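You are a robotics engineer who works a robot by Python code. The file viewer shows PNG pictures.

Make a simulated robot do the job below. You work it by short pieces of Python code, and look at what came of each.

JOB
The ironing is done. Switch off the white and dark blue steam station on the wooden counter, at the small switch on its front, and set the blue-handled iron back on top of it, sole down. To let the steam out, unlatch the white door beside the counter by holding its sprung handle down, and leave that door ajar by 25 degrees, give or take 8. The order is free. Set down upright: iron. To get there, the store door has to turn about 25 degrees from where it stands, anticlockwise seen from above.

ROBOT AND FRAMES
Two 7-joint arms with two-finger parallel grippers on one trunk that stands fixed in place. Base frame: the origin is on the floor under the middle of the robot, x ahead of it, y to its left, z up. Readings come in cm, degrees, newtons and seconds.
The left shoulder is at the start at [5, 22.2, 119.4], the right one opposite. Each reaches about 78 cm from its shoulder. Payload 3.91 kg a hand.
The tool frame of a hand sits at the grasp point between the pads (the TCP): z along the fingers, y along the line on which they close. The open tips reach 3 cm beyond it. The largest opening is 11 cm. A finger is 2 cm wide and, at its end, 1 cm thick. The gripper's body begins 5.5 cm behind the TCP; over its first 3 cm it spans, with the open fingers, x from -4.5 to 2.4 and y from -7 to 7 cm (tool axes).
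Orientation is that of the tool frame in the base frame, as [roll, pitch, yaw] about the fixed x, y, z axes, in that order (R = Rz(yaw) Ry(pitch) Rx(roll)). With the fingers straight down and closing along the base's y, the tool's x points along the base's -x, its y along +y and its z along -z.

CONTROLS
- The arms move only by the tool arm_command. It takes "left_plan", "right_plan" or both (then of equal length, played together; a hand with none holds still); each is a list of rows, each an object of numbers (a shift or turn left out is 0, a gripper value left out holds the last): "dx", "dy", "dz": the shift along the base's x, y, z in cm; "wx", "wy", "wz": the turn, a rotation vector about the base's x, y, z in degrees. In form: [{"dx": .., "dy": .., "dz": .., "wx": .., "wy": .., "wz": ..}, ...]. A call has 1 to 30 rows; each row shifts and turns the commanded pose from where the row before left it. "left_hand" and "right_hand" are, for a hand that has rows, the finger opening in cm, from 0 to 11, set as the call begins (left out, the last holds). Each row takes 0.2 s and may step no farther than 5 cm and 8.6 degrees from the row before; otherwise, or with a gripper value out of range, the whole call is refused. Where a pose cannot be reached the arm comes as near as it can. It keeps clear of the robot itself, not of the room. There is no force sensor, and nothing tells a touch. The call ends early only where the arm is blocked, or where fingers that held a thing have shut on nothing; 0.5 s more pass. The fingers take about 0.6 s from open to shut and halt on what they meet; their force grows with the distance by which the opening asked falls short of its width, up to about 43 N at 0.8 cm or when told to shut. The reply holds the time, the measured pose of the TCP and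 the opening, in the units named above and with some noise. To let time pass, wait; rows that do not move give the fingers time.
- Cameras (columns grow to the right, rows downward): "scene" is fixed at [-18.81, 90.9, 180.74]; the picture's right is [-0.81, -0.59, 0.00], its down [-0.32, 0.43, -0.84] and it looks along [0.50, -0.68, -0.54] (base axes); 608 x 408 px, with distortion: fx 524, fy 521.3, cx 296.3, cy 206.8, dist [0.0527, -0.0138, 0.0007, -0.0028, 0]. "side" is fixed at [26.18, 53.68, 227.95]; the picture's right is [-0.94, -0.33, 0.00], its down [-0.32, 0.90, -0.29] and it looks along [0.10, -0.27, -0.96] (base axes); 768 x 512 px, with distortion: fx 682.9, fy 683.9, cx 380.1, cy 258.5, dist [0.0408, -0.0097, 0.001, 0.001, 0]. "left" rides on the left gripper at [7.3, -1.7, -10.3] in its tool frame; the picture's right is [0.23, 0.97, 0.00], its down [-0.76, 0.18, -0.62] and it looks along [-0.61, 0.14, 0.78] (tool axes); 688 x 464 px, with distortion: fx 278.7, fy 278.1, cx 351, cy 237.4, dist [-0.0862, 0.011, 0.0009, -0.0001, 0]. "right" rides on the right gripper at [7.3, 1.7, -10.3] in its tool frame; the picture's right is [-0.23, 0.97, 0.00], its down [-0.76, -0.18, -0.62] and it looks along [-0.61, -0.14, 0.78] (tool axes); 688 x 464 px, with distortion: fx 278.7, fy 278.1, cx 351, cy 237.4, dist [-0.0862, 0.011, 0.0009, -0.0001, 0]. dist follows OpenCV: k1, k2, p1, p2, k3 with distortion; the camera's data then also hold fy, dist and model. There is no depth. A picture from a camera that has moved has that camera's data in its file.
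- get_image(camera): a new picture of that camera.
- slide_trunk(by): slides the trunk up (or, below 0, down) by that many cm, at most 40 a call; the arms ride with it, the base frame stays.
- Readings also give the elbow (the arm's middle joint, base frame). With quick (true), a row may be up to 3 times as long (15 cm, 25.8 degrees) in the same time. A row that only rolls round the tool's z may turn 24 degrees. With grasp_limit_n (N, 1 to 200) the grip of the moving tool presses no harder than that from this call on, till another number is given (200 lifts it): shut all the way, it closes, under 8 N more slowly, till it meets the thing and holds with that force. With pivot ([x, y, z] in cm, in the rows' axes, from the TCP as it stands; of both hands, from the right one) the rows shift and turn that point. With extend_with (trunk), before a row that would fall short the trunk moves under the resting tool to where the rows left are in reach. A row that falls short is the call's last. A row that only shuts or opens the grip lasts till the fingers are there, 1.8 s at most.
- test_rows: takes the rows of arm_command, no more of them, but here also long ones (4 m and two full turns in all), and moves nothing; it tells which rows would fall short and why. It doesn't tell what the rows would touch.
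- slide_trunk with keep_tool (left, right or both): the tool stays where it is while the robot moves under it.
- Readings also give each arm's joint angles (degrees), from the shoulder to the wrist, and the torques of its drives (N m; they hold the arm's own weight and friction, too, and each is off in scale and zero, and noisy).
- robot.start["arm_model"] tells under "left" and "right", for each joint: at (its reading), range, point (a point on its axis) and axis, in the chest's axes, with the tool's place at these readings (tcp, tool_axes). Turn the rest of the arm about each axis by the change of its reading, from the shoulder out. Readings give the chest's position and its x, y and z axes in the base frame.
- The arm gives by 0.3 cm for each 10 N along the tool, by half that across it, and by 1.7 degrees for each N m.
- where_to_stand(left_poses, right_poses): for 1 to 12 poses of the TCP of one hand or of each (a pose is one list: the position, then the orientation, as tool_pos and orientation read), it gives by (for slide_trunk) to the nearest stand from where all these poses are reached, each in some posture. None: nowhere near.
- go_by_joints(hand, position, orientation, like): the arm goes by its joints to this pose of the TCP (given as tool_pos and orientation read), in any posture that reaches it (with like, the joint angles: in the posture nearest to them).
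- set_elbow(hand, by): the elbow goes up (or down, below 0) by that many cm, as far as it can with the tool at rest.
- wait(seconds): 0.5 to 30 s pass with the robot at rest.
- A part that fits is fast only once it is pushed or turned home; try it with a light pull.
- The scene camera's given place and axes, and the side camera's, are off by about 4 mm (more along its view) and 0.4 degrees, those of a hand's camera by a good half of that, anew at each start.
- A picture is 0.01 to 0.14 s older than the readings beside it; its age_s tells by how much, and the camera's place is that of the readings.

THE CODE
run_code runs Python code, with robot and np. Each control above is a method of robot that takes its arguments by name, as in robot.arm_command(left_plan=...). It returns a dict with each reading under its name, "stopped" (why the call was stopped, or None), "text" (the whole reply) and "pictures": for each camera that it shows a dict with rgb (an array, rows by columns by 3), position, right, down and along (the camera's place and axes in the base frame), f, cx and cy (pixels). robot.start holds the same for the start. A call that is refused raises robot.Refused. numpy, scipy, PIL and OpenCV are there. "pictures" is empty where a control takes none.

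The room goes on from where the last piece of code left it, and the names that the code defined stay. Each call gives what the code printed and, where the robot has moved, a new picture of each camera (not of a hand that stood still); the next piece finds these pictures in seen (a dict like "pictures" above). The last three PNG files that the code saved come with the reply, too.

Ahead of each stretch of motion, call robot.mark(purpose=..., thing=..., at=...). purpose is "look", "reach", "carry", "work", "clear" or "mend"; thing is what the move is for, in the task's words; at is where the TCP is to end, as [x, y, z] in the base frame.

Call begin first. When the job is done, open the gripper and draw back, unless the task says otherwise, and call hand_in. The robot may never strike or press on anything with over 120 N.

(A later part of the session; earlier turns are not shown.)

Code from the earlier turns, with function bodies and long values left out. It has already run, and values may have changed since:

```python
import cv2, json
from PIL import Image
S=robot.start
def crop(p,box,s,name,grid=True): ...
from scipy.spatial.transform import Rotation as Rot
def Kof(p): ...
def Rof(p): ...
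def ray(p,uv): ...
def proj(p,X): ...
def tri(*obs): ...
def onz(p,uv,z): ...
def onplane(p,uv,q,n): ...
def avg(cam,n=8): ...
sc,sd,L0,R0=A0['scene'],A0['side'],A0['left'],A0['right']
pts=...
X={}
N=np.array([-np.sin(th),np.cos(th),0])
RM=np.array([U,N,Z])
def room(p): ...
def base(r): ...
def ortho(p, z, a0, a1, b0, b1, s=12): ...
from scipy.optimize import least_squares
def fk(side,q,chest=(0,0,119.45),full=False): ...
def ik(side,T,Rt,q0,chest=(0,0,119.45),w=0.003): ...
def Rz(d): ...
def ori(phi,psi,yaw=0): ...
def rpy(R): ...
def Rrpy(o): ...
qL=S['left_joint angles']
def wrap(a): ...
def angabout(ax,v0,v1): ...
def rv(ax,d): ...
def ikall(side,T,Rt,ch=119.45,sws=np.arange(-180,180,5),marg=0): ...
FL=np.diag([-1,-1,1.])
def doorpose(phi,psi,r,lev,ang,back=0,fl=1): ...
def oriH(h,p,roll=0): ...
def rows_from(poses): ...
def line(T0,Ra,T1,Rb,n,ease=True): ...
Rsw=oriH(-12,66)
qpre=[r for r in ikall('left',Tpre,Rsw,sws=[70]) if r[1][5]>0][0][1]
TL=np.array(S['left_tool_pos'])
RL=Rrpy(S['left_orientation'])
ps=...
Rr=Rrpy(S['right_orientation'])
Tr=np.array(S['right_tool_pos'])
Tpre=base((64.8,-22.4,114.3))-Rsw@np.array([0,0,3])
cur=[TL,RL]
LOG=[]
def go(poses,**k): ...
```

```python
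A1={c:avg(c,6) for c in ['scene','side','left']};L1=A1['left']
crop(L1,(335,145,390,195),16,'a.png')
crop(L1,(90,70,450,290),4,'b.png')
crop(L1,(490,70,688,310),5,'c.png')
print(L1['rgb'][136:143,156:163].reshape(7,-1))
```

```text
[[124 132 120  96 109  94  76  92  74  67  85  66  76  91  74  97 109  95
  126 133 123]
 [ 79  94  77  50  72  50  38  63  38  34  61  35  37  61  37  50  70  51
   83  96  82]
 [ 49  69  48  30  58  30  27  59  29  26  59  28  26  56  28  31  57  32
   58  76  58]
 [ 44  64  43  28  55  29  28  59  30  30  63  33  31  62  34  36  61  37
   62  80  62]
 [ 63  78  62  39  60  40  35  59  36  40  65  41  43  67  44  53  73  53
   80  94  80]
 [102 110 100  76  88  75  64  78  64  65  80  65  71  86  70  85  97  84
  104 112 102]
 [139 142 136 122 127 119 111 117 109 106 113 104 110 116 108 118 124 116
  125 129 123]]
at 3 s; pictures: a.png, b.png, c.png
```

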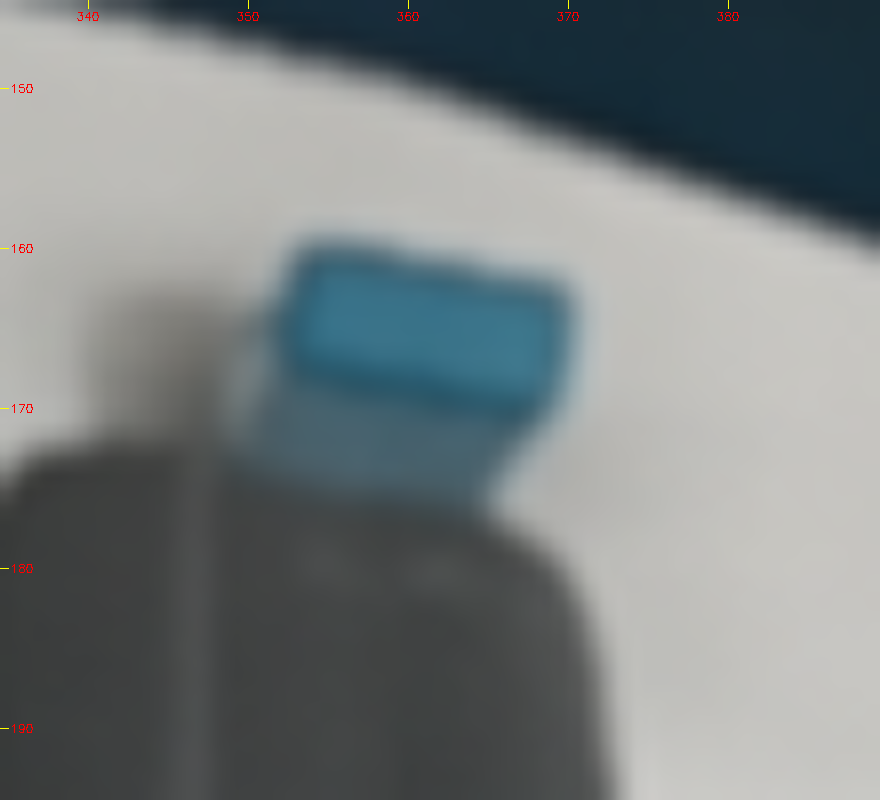

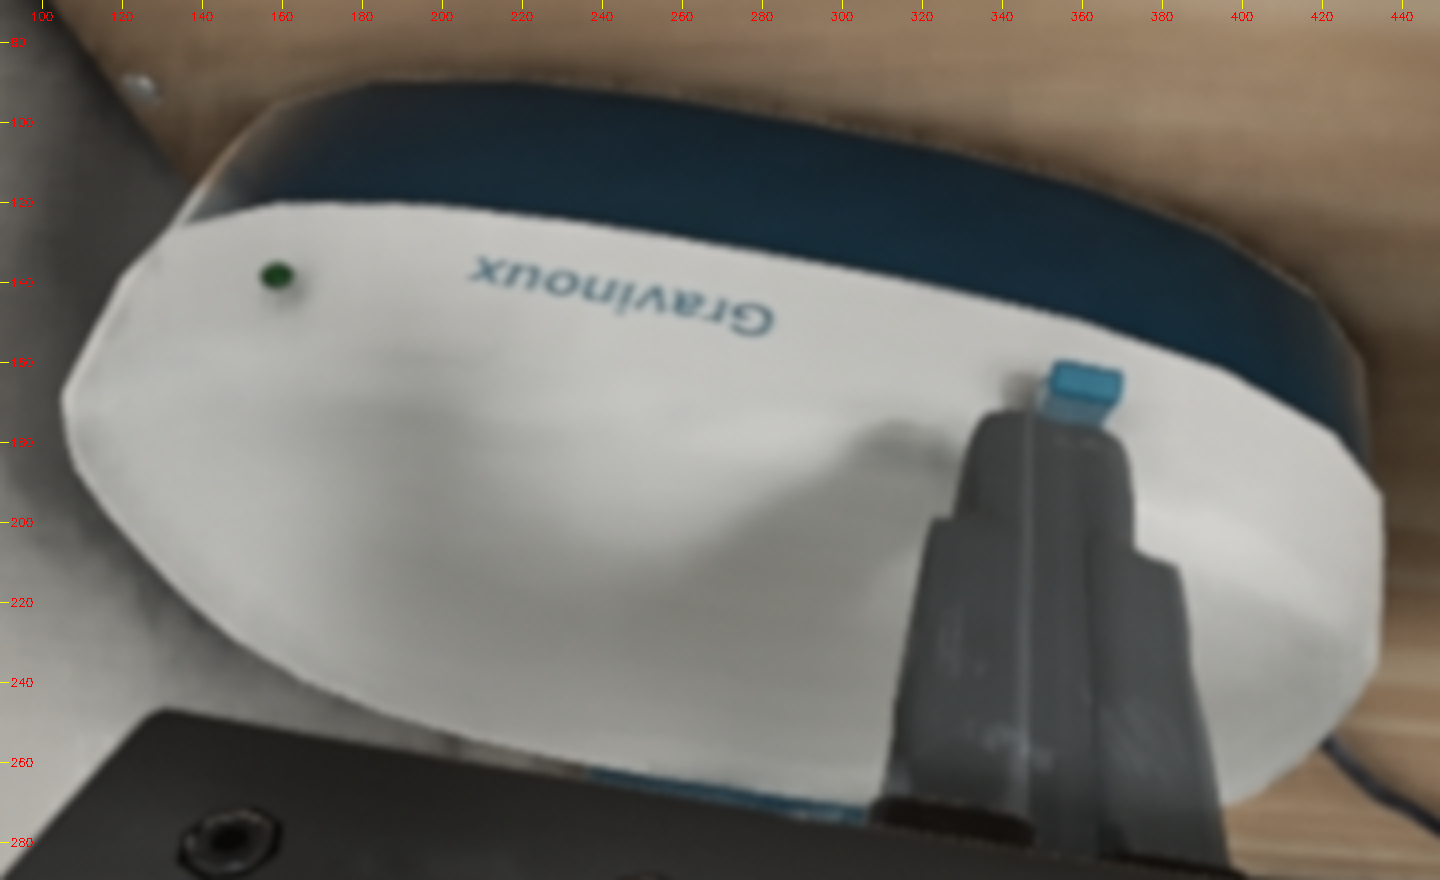

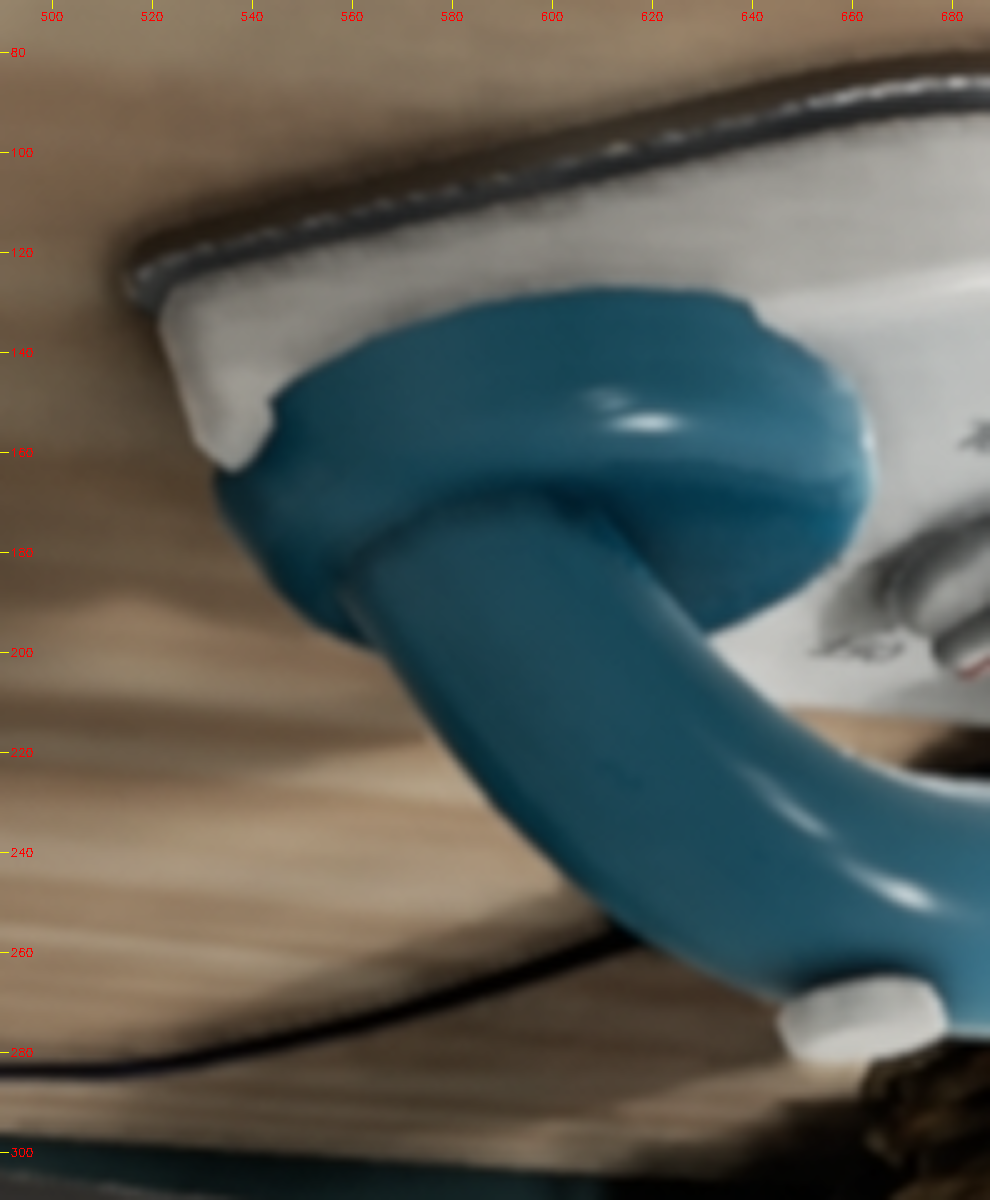

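```python
for p,c in [(sc,'scene'),(sd,'side'),(L0,'left'),(R0,'right'),(L1,'left')]: p['cam']=c
CAMS=['scene','side','left','right'];CAL={c:np.zeros(6) for c in CAMS}
def cal(p,c=None,v=None):
    v=CAL[c or p['cam']] if v is None else v
    R=Rof(p);q=dict(p);q['position']=np.array(p['position'])+R@v[:3];R2=R@Rot.from_rotvec(np.radians(v[3:])).as_matrix()
    q['right'],q['down'],q['along']=R2.T;return q
pts['swtip']=[(sc,(163.2,241.7)),(sd,(227.8,269.3)),(L1,(361.3,165.3))]
pts['ironbutton']=[(sc,(142.6,279.7)),(sd,(255.6,370.1)),(L1,(662.5,275.5))]
pts['irontip']=[(L0,(426,220)),(R0,(620.5,195.5)),(L1,(515,127))]
pts['countercorner']=[(sc,(191.2,217)),(sd,(217.5,172.5)),(L1,(71,22))]
use=['plateTL','plateTR','plateBL','plateBR','levertip','swtip','ironbutton','irontip','reddot','doorBL','doorBR','cabcorner','cabgap','h1a','h1b','countercorner']
def toolpt(r,side,v): return np.array(r[side+'_tool_pos'])+Rrpy(r[side+'_orientation'])@np.array(v,float)
known=[(L1,(347,173),toolpt(LOG[0],'left',(1,0,3)))]
print(proj(L1,known[0][2]))
def BA():
    x0=np.r_[np.zeros(24),np.concatenate([tri(*pts[k])[0] for k in use])]
    def f(x):
        V={c:x[6*i:6*i+6] for i,c in enumerate(CAMS)};res=[]
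        for c in CAMS: res+=list(V[c]/(np.array([.3,.3,.5,.3,.3,.3])*(1 if c in('scene','side') else .6)))
        for j,k in enumerate(use):
            for p,uv in pts[k]: res+=list((proj(cal(p,v=V[p['cam']]),x[24+3*j:27+3*j])[0]-uv)/(.6 if p['cam'] in('scene','side') else 1.2))
        for p,uv,W in known: res+=list((proj(cal(p,v=V[p['cam']]),W)[0]-uv)/1.5)
        return np.array(res)
    s=least_squares(f,x0,loss='soft_l1')
    for i,c in enumerate(CAMS): CAL[c]=s.x[6*i:6*i+6];print(c,CAL[c])
    for j,k in enumerate(use):
        X[k]=s.x[24+3*j:27+3*j];print(k,room(X[k]),[np.linalg.norm(proj(cal(p),X[k])[0]-uv).round(1).item() for p,uv in pts[k]])
BA()
print('root',[room(onplane(cal(sc),uv,X['swtip']+.6*N,N)) for uv in [(154,244),(155,248),(161.5,241),(163,244.3)]])
print('side',[room(onz(cal(sd),uv,109.3)) for uv in [(217,270),(218,276.5),(229,272),(227,266.3)]])
crop(A1['scene'],(140,190,200,260),12,'a.png')
print(proj(cal(sc),[toolpt(LOG[0],'left',v) for v in [(1,.8,3),(-1,.8,3)]]))
```

```text
[[350.89 177.25]]
scene [ 0.04 -0.02  0.15  0.47  0.02 -0.08]
side [ 0.06 -0.01 -0.14 -0.05  0.24 -0.21]
left [0.15 0.17 0.1  0.04 0.04 0.06]
right [ 0.09 -0.03 -0.14 -0.03  0.23  0.02]
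plateTL [ 50.43 -42.34 117.24] [0.0, 0.0]
plateTR [ 46.05 -42.38 117.04] [0.2, 0.1]
plateBL [ 50.34 -42.26  93.26] [0.1, 0.1, 0.9]
plateBR [ 46.   -42.13  93.52] [0.2, 0.1, 0.7, 0.3]
levertip [ 36.37 -37.03 109.24] [0.2, 0.1, 0.5]
swtip [ 66.07 -21.67 111.26] [0.5, 0.1, 0.4]
ironbutton [ 67.76  -2.09 116.49] [0.5, 0.3, 0.8]
irontip [ 68.23  -9.09 103.34] [1.1, 0.8, 0.9]
reddot [ 71.4    0.44 107.75] [0.4, 0.4, 0.2]
doorBL [ 53.92 -39.53   1.36] [0.1, 0.3, 0.1]
doorBR [-32.95 -38.75   6.  ] [0.1, 0.4]
cabcorner [ 83.4  -43.46 130.17] [0.7, 0.3]
cabgap [ 83.34  -3.57 130.1 ] [0.0, 0.0]
h1a [ 83.45 -33.39 136.13] [0.0, 0.0]
h1b [ 83.22 -14.2  136.11] [0.3, 0.2]
countercorner [ 61.23 -44.15 102.75] [0.3, 0.2, 0.2]
root [array([ 67.95, -21.07, 111.19]), array([ 67.89, -21.07, 110.07]), array([ 66.25, -21.07, 111.83]), array([ 66.04, -21.07, 110.89])]
side [array([ 68.04, -23.07, 109.3 ]), array([ 68.32, -21.86, 109.3 ]), array([ 66.23, -21.8 , 109.3 ]), array([ 66.16, -22.95, 109.3 ])]
[[170.04 231.7 ]
 [161.35 228.46]]
at 3 s; pictures: a.png
```

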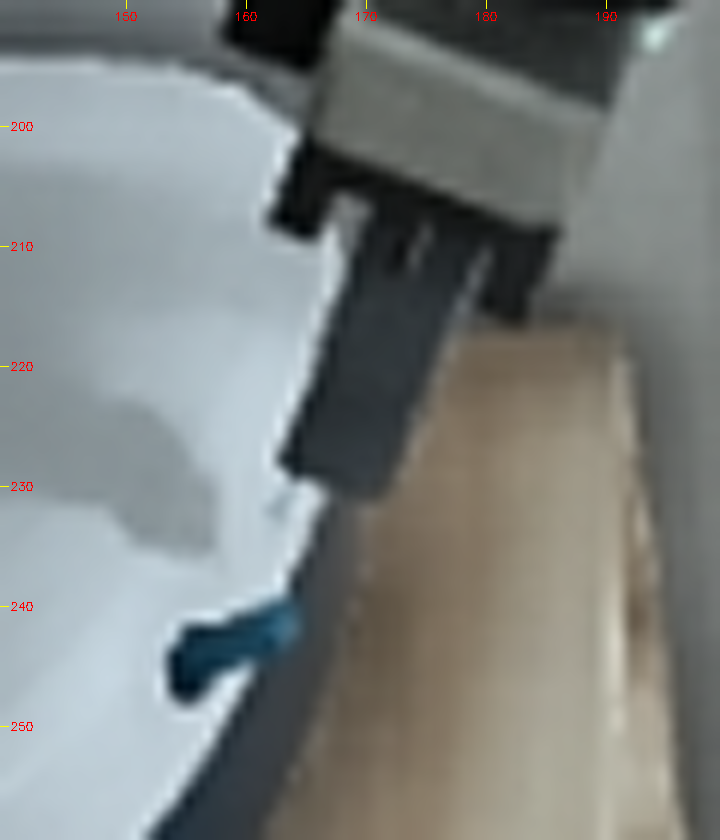

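```python
def tile(p,c,h,s,marks=()):
    x0,y0=int(c[0]-h),int(c[1]-h);im=cv2.resize(p['rgb'][y0:y0+2*h,x0:x0+2*h],None,fx=s,fy=s,interpolation=cv2.INTER_CUBIC).copy()
    for x in range((x0//5+1)*5,x0+2*h,5): Xp=int((x-x0+.5)*s);cv2.line(im,(Xp,0),(Xp,6),(255,255,0));cv2.putText(im,str(x),(Xp-11,17),0,.35,(255,0,0))
    for y in range((y0//5+1)*5,y0+2*h,5): Yp=int((y-y0+.5)*s);cv2.line(im,(0,Yp),(6,Yp),(255,255,0));cv2.putText(im,str(y),(8,Yp+4),0,.35,(255,0,0))
    for m in marks: cv2.circle(im,(int((m[0]-x0+.5)*s),int((m[1]-y0+.5)*s)),2,(255,0,0),-1)
    return im
ts=[]
for p,r,s,y in [(sc,S,'left',6.3),(sc,S,'right',6.3),(sd,S,'left',6.3),(sd,S,'right',6.3),(L0,S,'left',5.5),(L0,S,'left',-5.5)]:
    m=proj(p,[toolpt(r,s,(x,y,3)) for x in(1,-1)]);print(m.tolist());ts.append(tile(p,m.mean(0),22,10,m))
Image.fromarray(np.vstack([np.hstack(ts[:3]),np.hstack(ts[3:])])).save('a.png')
```

```text
[[271.1311379950074, 174.7238716816562], [262.4621816327154, 171.53997510073805]]
[[375.4127187884026, 147.13744898358405], [367.0406193757213, 144.65133228420405]]
[[393.36893283083793, 265.4322359919493], [380.03873618312963, 260.924215179794]]
[[490.54414087945463, 131.98948232317116], [478.1390690176335, 128.11408260670302]]
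[[450.473744956039, 199.28920987700047], [436.0832914055457, 227.11290803517036]]
[[249.6039211053126, 156.87835401547], [249.04988004546382, 190.64538784466907]]
at 3 s; pictures: a.png
```

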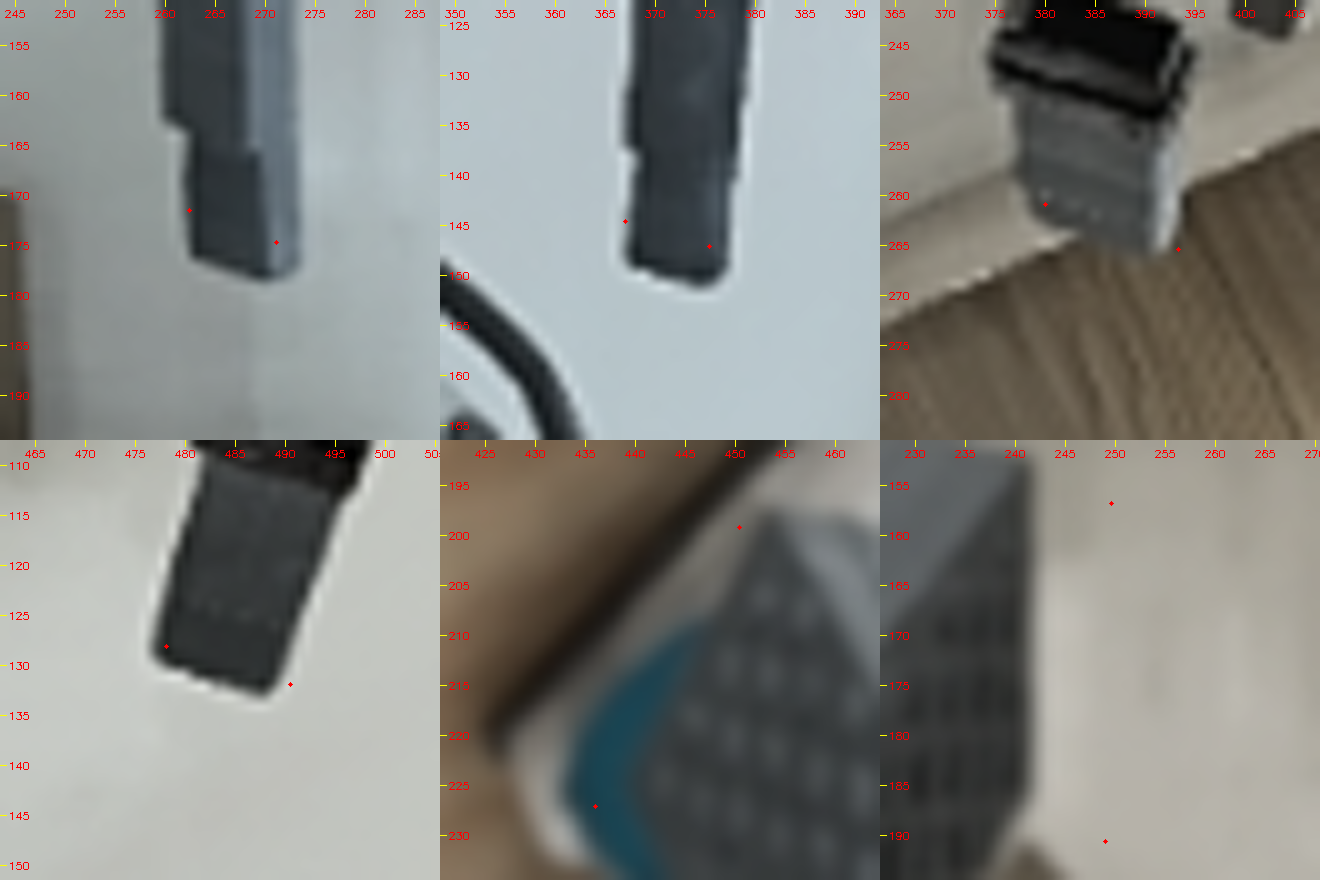

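```python
known=[(L1,(349,173.3),toolpt(LOG[0],'left',(1,0,3))),
(L0,(453,197.2),toolpt(S,'left',(1,5.5,3))),(L0,(241.7,152),toolpt(S,'left',(1,-5.5,3))),
(L0,(440,224.5),toolpt(S,'left',(-1,5.5,3))),(L0,(241.7,186),toolpt(S,'left',(-1,-5.5,3))),
(sc,(266.5,177.8),toolpt(S,'left',(0,6.3,3))),(sc,(371.3,150.7),toolpt(S,'right',(0,6.3,3))),
(sd,(385,264.3),toolpt(S,'left',(0,6.4,2.8))),(sd,(482.7,131.7),toolpt(S,'right',(0,6.4,2.8))),
(sc,(166.6,230.3),toolpt(LOG[0],'left',(0,.8,3)))]
BA()
print('root',[room(onplane(cal(sc),uv,X['swtip']+.6*N,N)) for uv in [(154,244),(155,248),(161.5,241),(163,244.3)]])
print('side',[room(onz(cal(sd),uv,X['swtip'][2])) for uv in [(217,270),(218,276.5),(229,272),(227,266.3)]])
print('hand',[room(onplane(cal(L1),uv,X['swtip'],base((-.95,0,.3)))) for uv in [(353,159.3),(370.5,162.3),(369,171),(352,168)]])
print(room(cal(L1)['position']))
```

```text
scene [ 0.1  -0.07  0.    0.41 -0.1  -0.15]
side [-0.08 -0.11 -0.28 -0.09  0.19 -0.36]
left [ 0.08  0.09  0.55 -0.01  0.06  0.  ]
right [ 0.07  0.   -0.04 -0.09  0.22  0.03]
plateTL [ 50.71 -42.63 116.98] [0.1, 0.1]
plateTR [ 46.32 -42.69 116.78] [0.1, 0.1]
plateBL [ 50.62 -42.57  92.86] [0.1, 0.1, 0.7]
plateBR [ 46.27 -42.44  93.14] [0.2, 0.1, 0.5, 0.4]
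levertip [ 36.6  -37.33 108.96] [0.3, 0.1, 0.4]
swtip [ 66.34 -21.77 111.08] [0.5, 0.3, 0.3]
ironbutton [ 68.03  -2.23 116.22] [0.5, 0.2, 0.4]
irontip [ 68.49  -9.24 103.15] [2.1, 0.7, 1.1]
reddot [ 71.65   0.32 107.4 ] [0.5, 0.4, 0.4]
doorBL [ 54.26 -39.85   0.4 ] [0.0, 0.2, 0.0]
doorBR [-32.86 -39.13   5.55] [0.2, 0.8]
cabcorner [ 83.8  -43.67 129.98] [0.7, 0.3]
cabgap [ 83.63  -3.63 129.94] [0.1, 0.0]
h1a [ 83.81 -33.56 135.97] [0.0, 0.0]
h1b [ 83.53 -14.3  135.97] [0.3, 0.2]
countercorner [ 61.62 -44.34 102.45] [0.5, 0.3, 0.8]
root [array([ 68.23, -21.17, 110.97]), array([ 68.17, -21.17, 109.85]), array([ 66.52, -21.17, 111.62]), array([ 66.32, -21.17, 110.68])]
side [array([ 68.14, -22.51, 111.08]), array([ 68.41, -21.32, 111.08]), array([ 66.35, -21.27, 111.08]), array([ 66.28, -22.4 , 111.08])]
hand [array([ 66.24, -22.31, 110.75]), array([ 66.27, -21.2 , 110.86]), array([ 66.45, -21.25, 111.43]), array([ 66.42, -22.32, 111.32])]
[ 53.23 -21.38 123.23]
at 3 s; pictures: none, as the robot has not moved
```

```python
def tipP(p): return (base(p)-Rsw@np.array([0,0,3]),Rsw)
ps=[tuple(cur)]+[tipP(p) for p in [(65.6,-22.1,113.5),(66.25,-21.85,112.6),(66.4,-21.8,111.8),(66.4,-21.8,111.2),(66.4,-21.8,110.6),(66.4,-21.8,110.05)]]
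robot.mark(purpose='work',thing='small switch of the steam station',at=ps[-1][0].tolist())
r=go(ps)
A2={c:avg(c,4) for c in ['scene','left']};L2=A2['left'];L2['cam']='left'
crop(A2['scene'],(140,205,200,265),12,'a.png')
crop(L2,(60,70,460,330),3,'b.png')
```

```text
stopped None room [ 65.2  -21.42 112.69] err [-0.01  0.12 -0.1 ] [0.06 0.29 0.3 ] w 0.0
 q [119.5, 33.0, -123.7, 66.2, -81.9, 73.9, -118.5] tq [13.46, -2.4, 4.73, -2.2, -0.36, -0.24, 0.0] elbow [ 45.92   6.59 131.1 ] chest [0.04, -0.05, 119.48] Relbow [20.33, -30.62, 143.54]
at 5 s; pictures: scene, left, side, a.png, b.png
```

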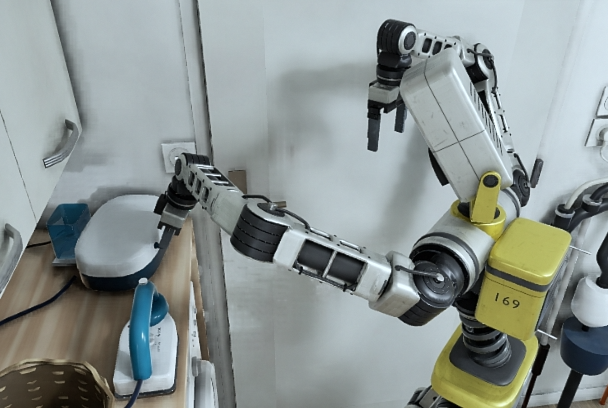

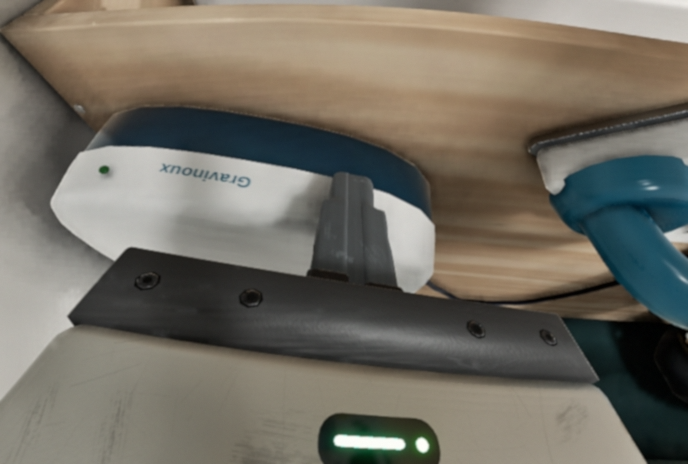

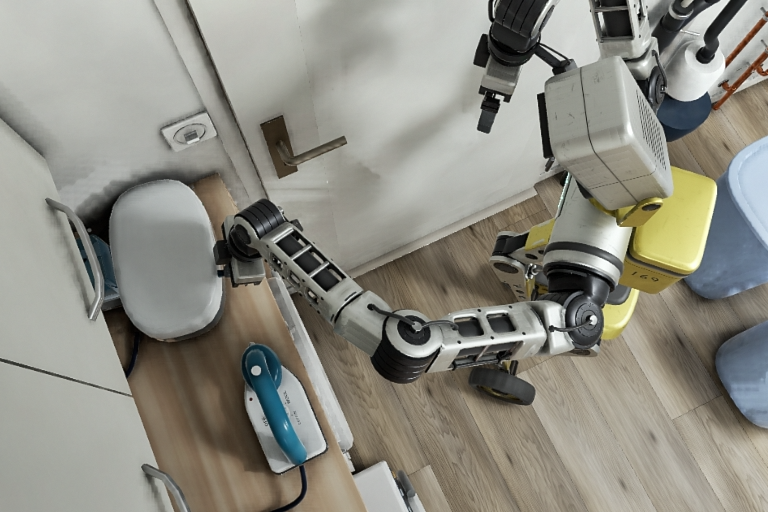

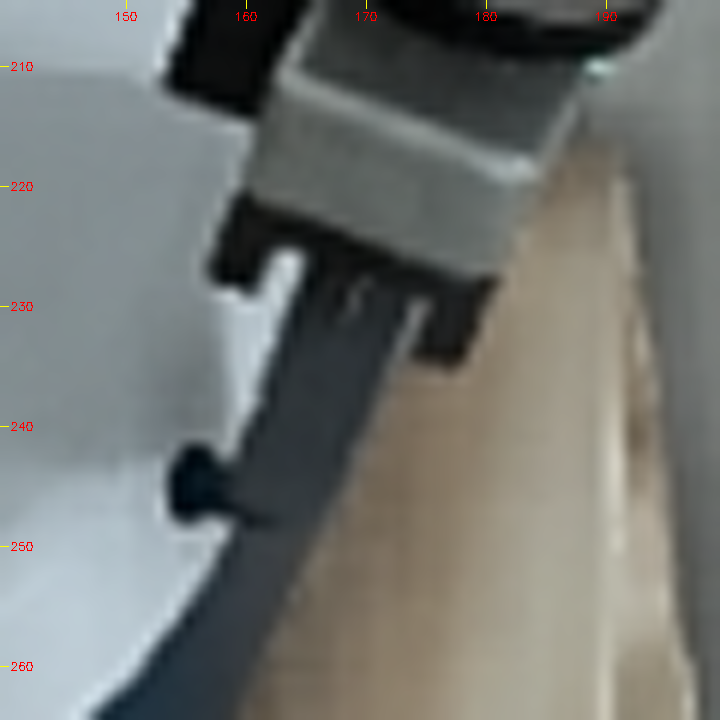

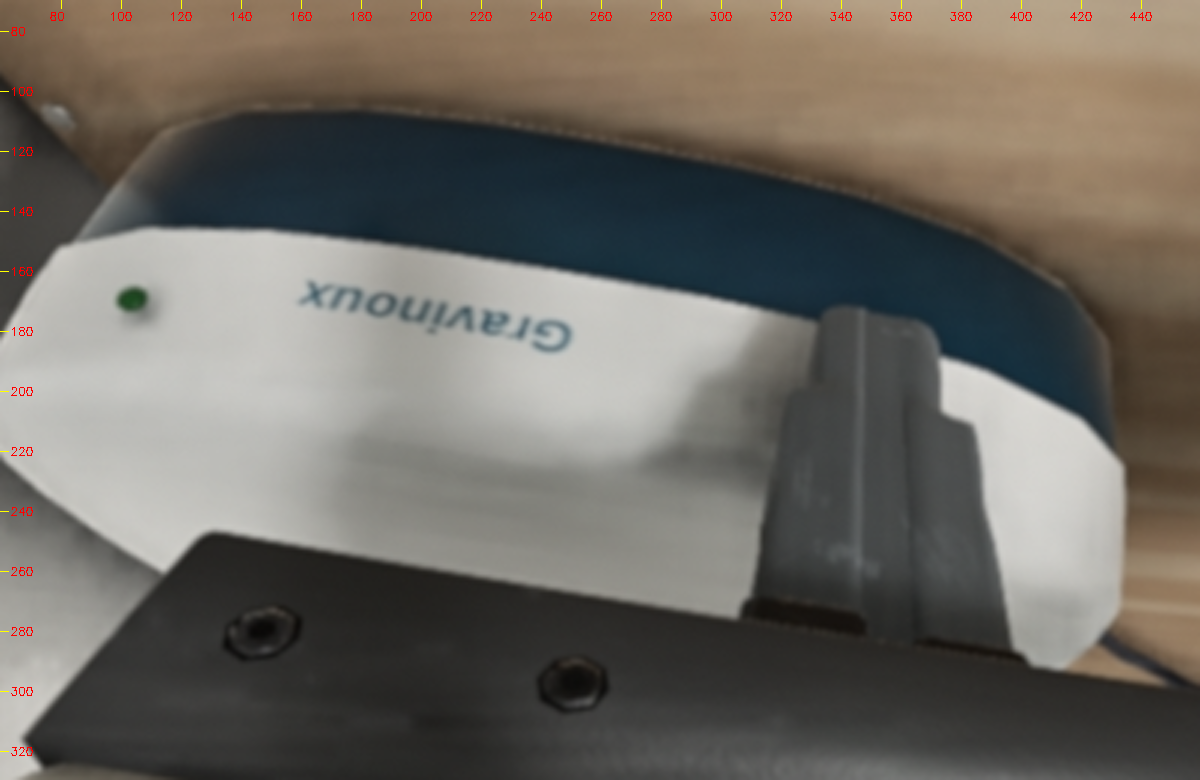

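```python
def gam(p,g=.5):
    q=dict(p);q['rgb']=(255*(p['rgb']/255.)**g).astype(np.uint8);return q
s2=avg('scene',16)
def st(p):
    q=dict(p);q['rgb']=np.clip(p['rgb'].astype(float)*2.6,0,255).astype(np.uint8);return q
Image.fromarray(np.hstack([tile(st(p),(160,245),12,24) for p in (sc,s2)])).save('a.png')
```

```text
at 5 s; pictures: a.png
```

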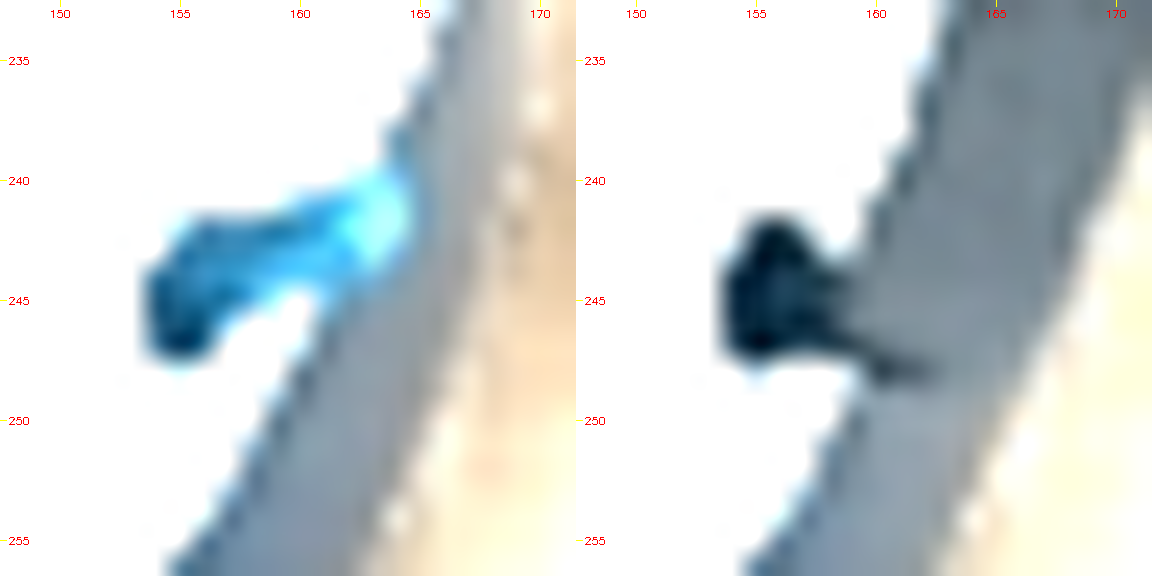

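```python
ps=[tuple(cur),tipP((66.45,-21.8,109.8))]
robot.mark(purpose='work',thing='small switch of the steam station',at=ps[-1][0].tolist())
r=go(ps)
s3=avg('scene',12)
Image.fromarray(np.hstack([tile(st(p),(160,245),12,24) for p in (s2,s3)])).save('a.png')
```

```text
stopped None room [ 65.26 -21.5  112.48] err [ 0.01  0.04 -0.06] [0.04 0.2  0.1 ] w 0.0
 q [119.3, 33.0, -123.7, 66.3, -82.0, 73.6, -118.4] tq [13.96, -1.69, 4.17, -2.58, -0.42, -0.27, 0.01] elbow [ 46.1    6.38 130.73] chest [0.03, -0.06, 119.49] Relbow [20.39, -30.82, 143.69]
at 5 s; pictures: scene, side, a.png
```

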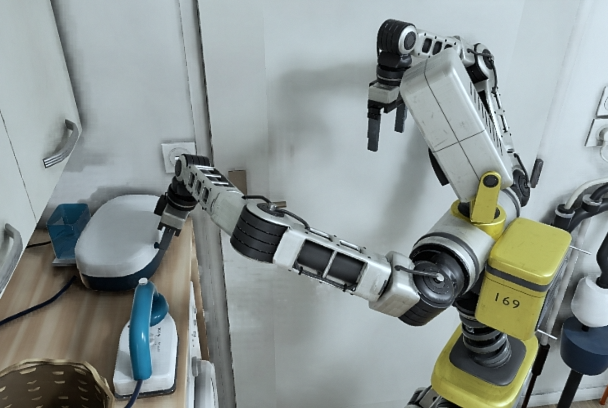

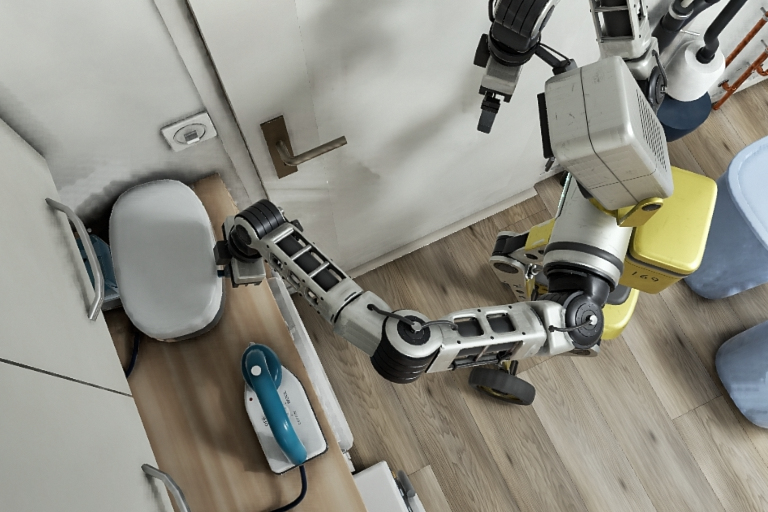

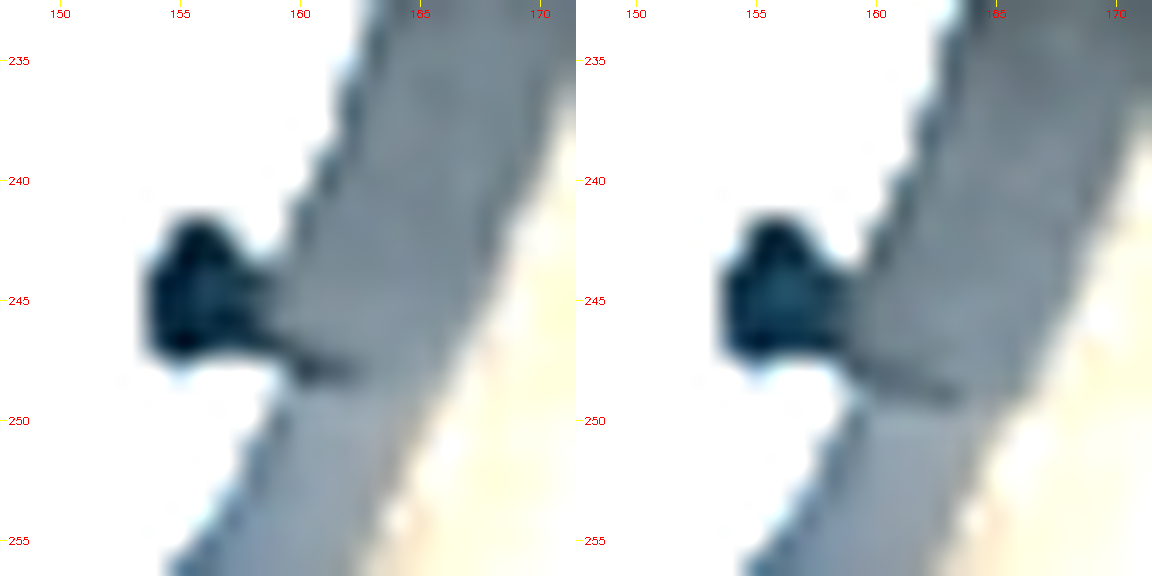

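```python
g=robot.get_image(camera='left');print(g.keys())
def rd(n=10,side='left'):
    gs=[robot.get_image(camera='scene') for i in range(n)]
    return {k:np.mean([g[side+'_'+k] for g in gs],0) for k in ['joint torques','tool_pos','joint angles']}
has='left_joint torques' in g
if has: b4=rd();print(b4)
ps=[tuple(cur),tipP((66.5,-21.8,109.5))]
robot.mark(purpose='work',thing='small switch of the steam station',at=ps[-1][0].tolist())
r=go(ps)
if has: af=rd();print(af)
s4=avg('scene',12)
Image.fromarray(np.hstack([tile(st(p),(160,245),12,24) for p in (s3,s4)])).save('a.png')
```

```text
dict_keys(['stopped', 'text', 'taken', 'pictures'])
stopped None room [ 65.28 -21.49 112.37] err [-0.03  0.06  0.13] [0.02 0.1  0.2 ] w 0.0
 q [119.0, 33.0, -123.7, 66.2, -82.2, 73.3, -118.3] tq [12.67, -1.76, 3.91, -1.97, -0.16, -0.17, 0.0] elbow [ 45.88   6.24 130.86] chest [0.0, -0.06, 119.49] Relbow [20.39, -30.82, 143.69]
at 6 s; pictures: scene, side, a.png
```

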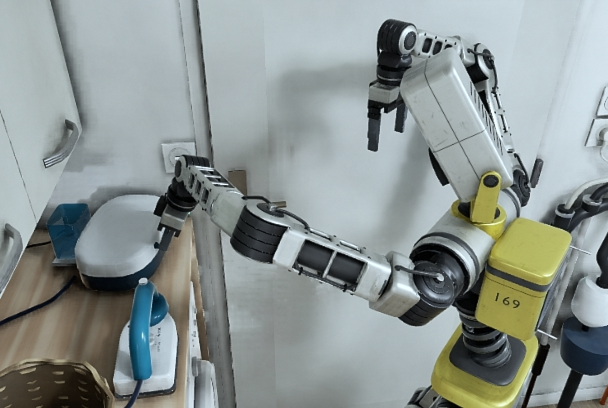

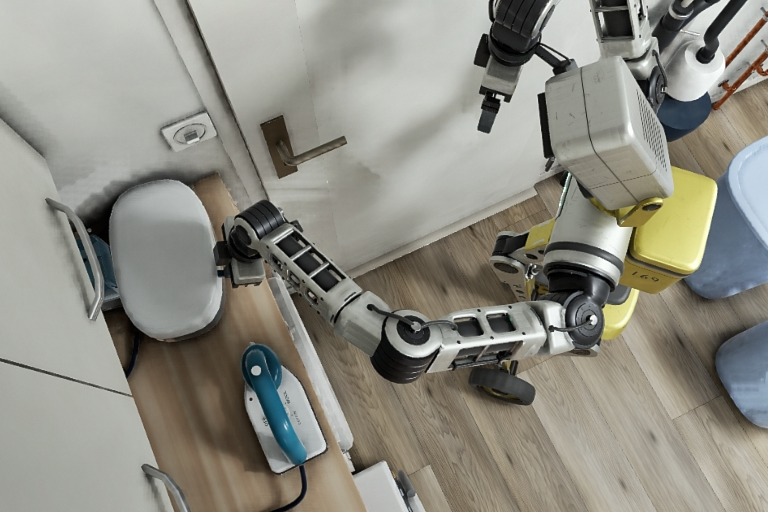

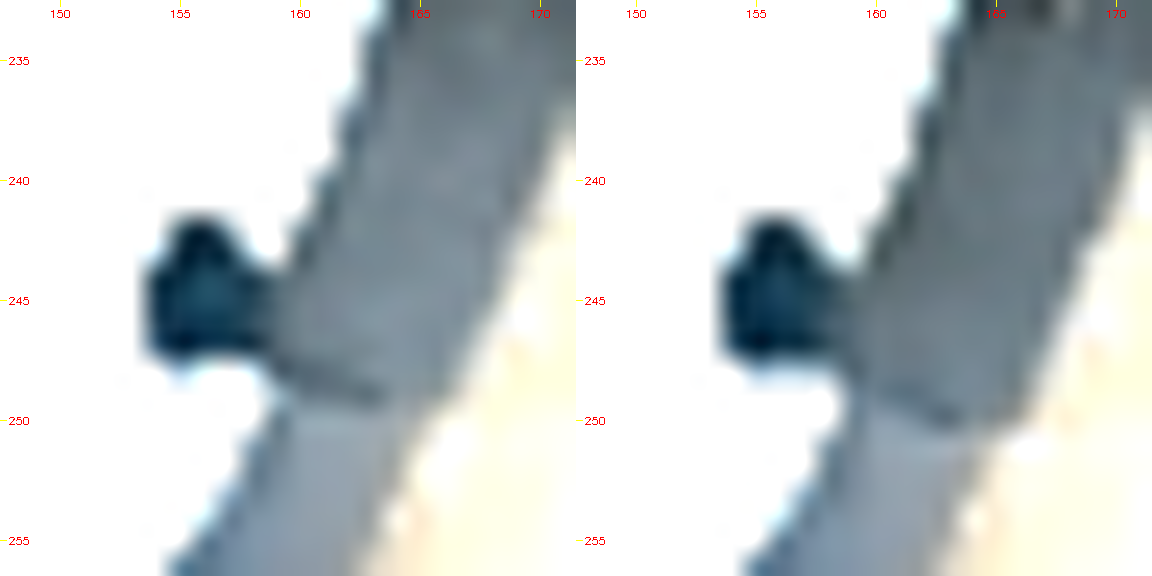

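```python
ps=[tuple(cur)]+[tipP(p) for p in [(66.2,-21.7,111),(65.6,-21,113.2),(64.8,-19.5,115.8)]]
robot.mark(purpose='clear',thing='small switch of the steam station',at=ps[-1][0].tolist())
r=go(ps)
A3={c:avg(c,8) for c in ['scene','side','left']};L3=A3['left'];L3['cam']='left'
Image.fromarray(np.hstack([tile(st(p),(160,245),12,24) for p in (sc,A3['scene'])])).save('a.png')
crop(L3,(90,70,450,290),4,'b.png')
```

```text
stopped None room [ 63.52 -19.11 118.38] err [-0.08  0.14 -0.16] [-0.09  0.02  0.06] w 0.0
 q [126.7, 36.3, -121.8, 70.7, -81.1, 80.5, -119.0] tq [12.74, -2.39, 4.94, -2.52, -0.42, -0.24, -0.07] elbow [ 45.45   9.38 133.73] chest [0.05, -0.07, 119.48] Relbow [20.19, -30.87, 143.67]
at 7 s; pictures: scene, left, side, a.png, b.png
```

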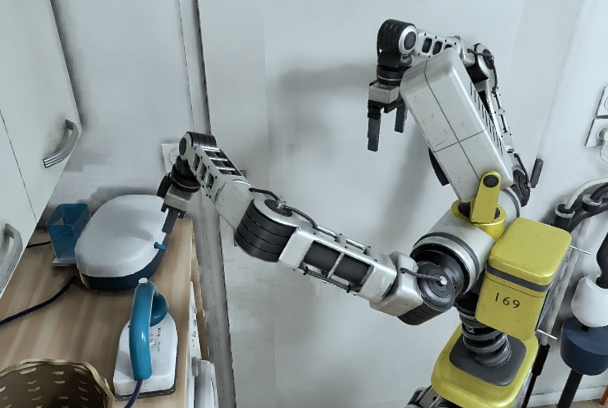

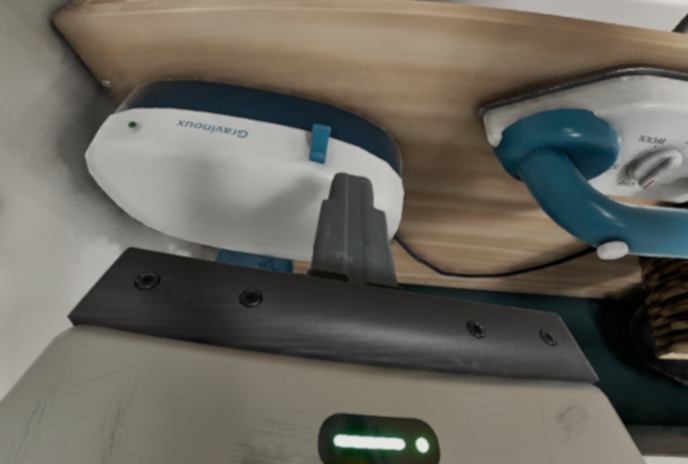

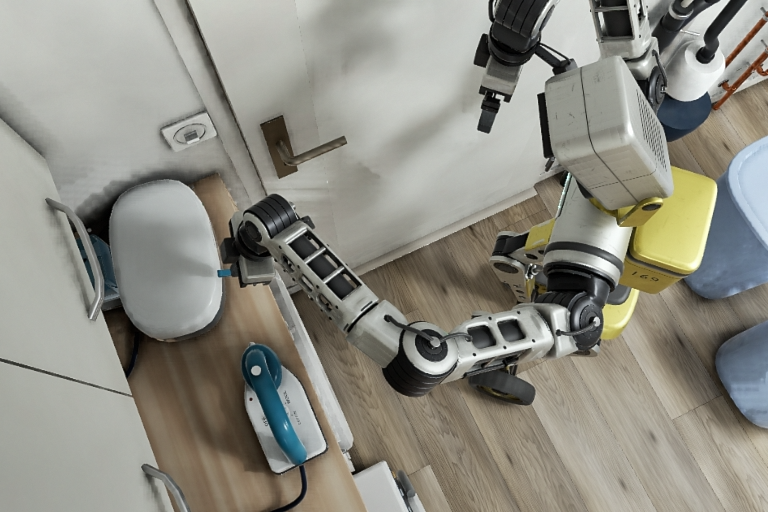

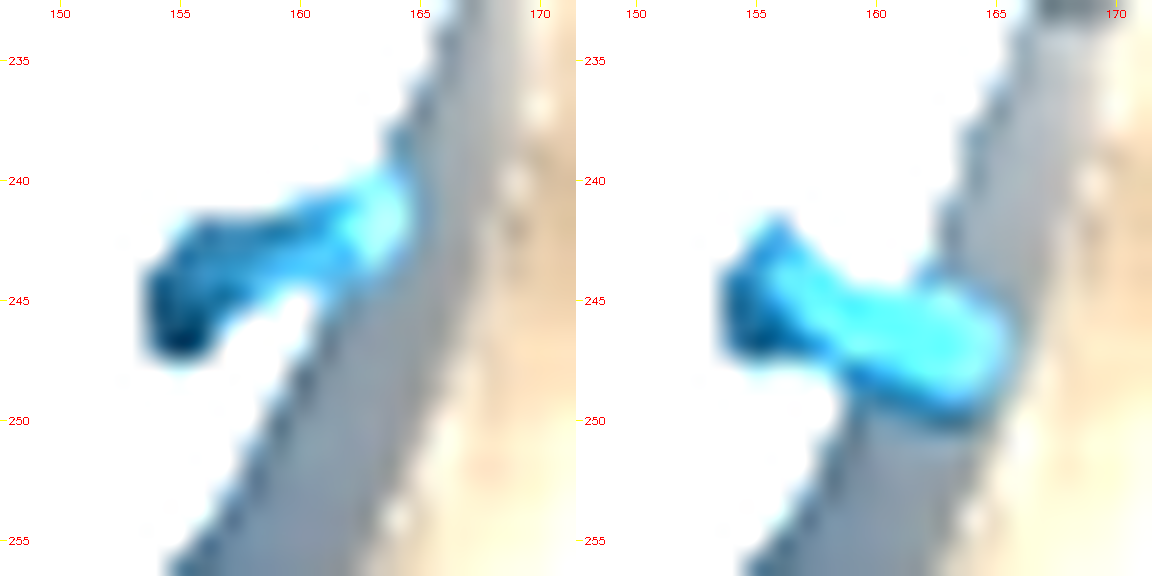

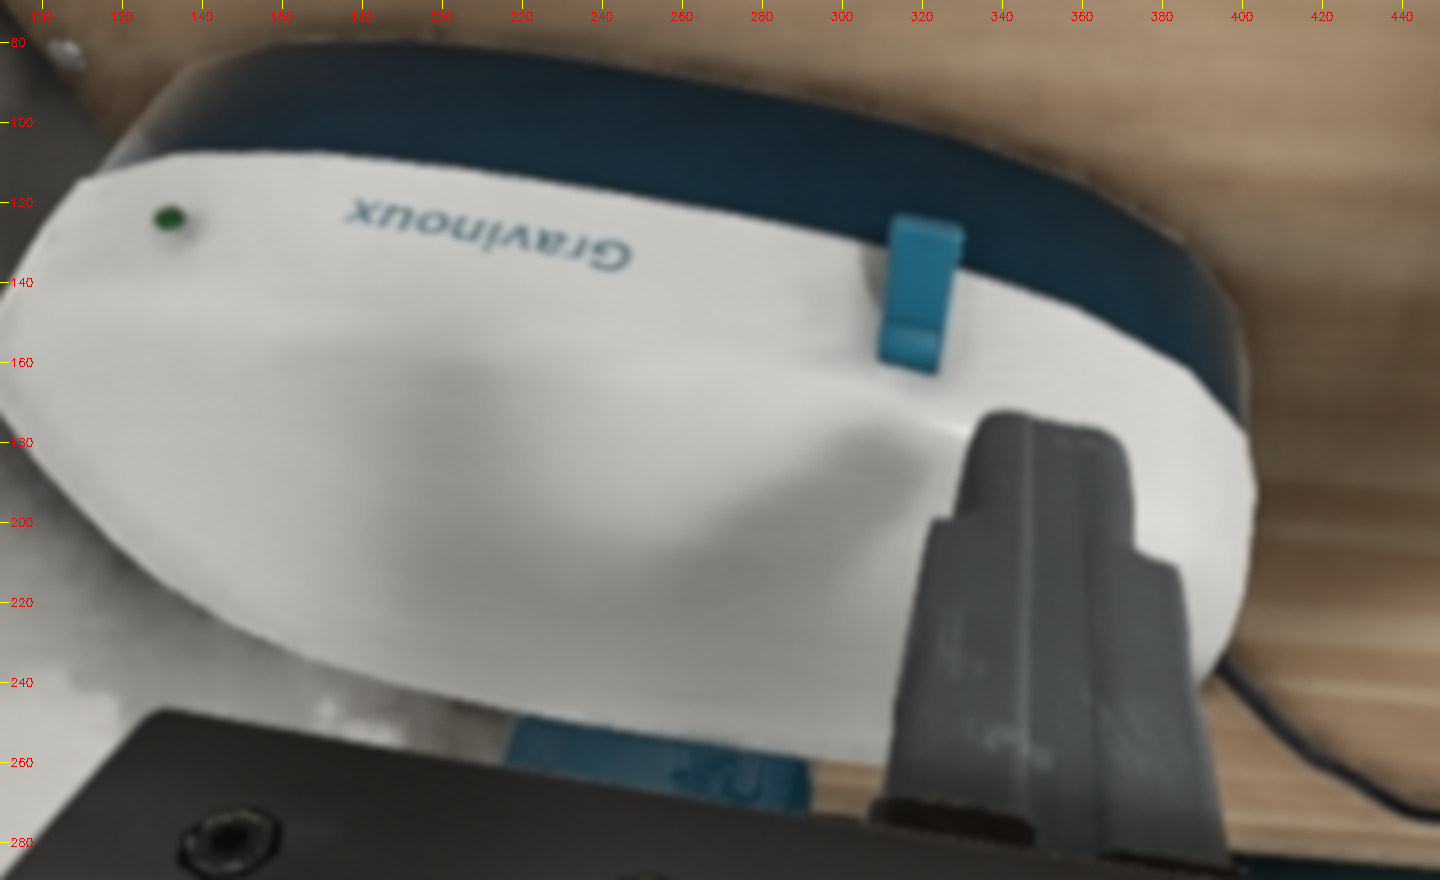

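```python
crop(L3,(460,50,688,290),5,'a.png')
crop(L3,(70,60,420,290),4,'b.png')
crop(sc,(60,180,180,300),9,'c.png')
print(room(tri((cal(A3['scene'],'scene'),(164.3,247.7)),(cal(L3),(321.7,126)))[0]))
```

```text
[ 66.29 -21.86 109.25]
at 7 s; pictures: a.png, b.png, c.png
```

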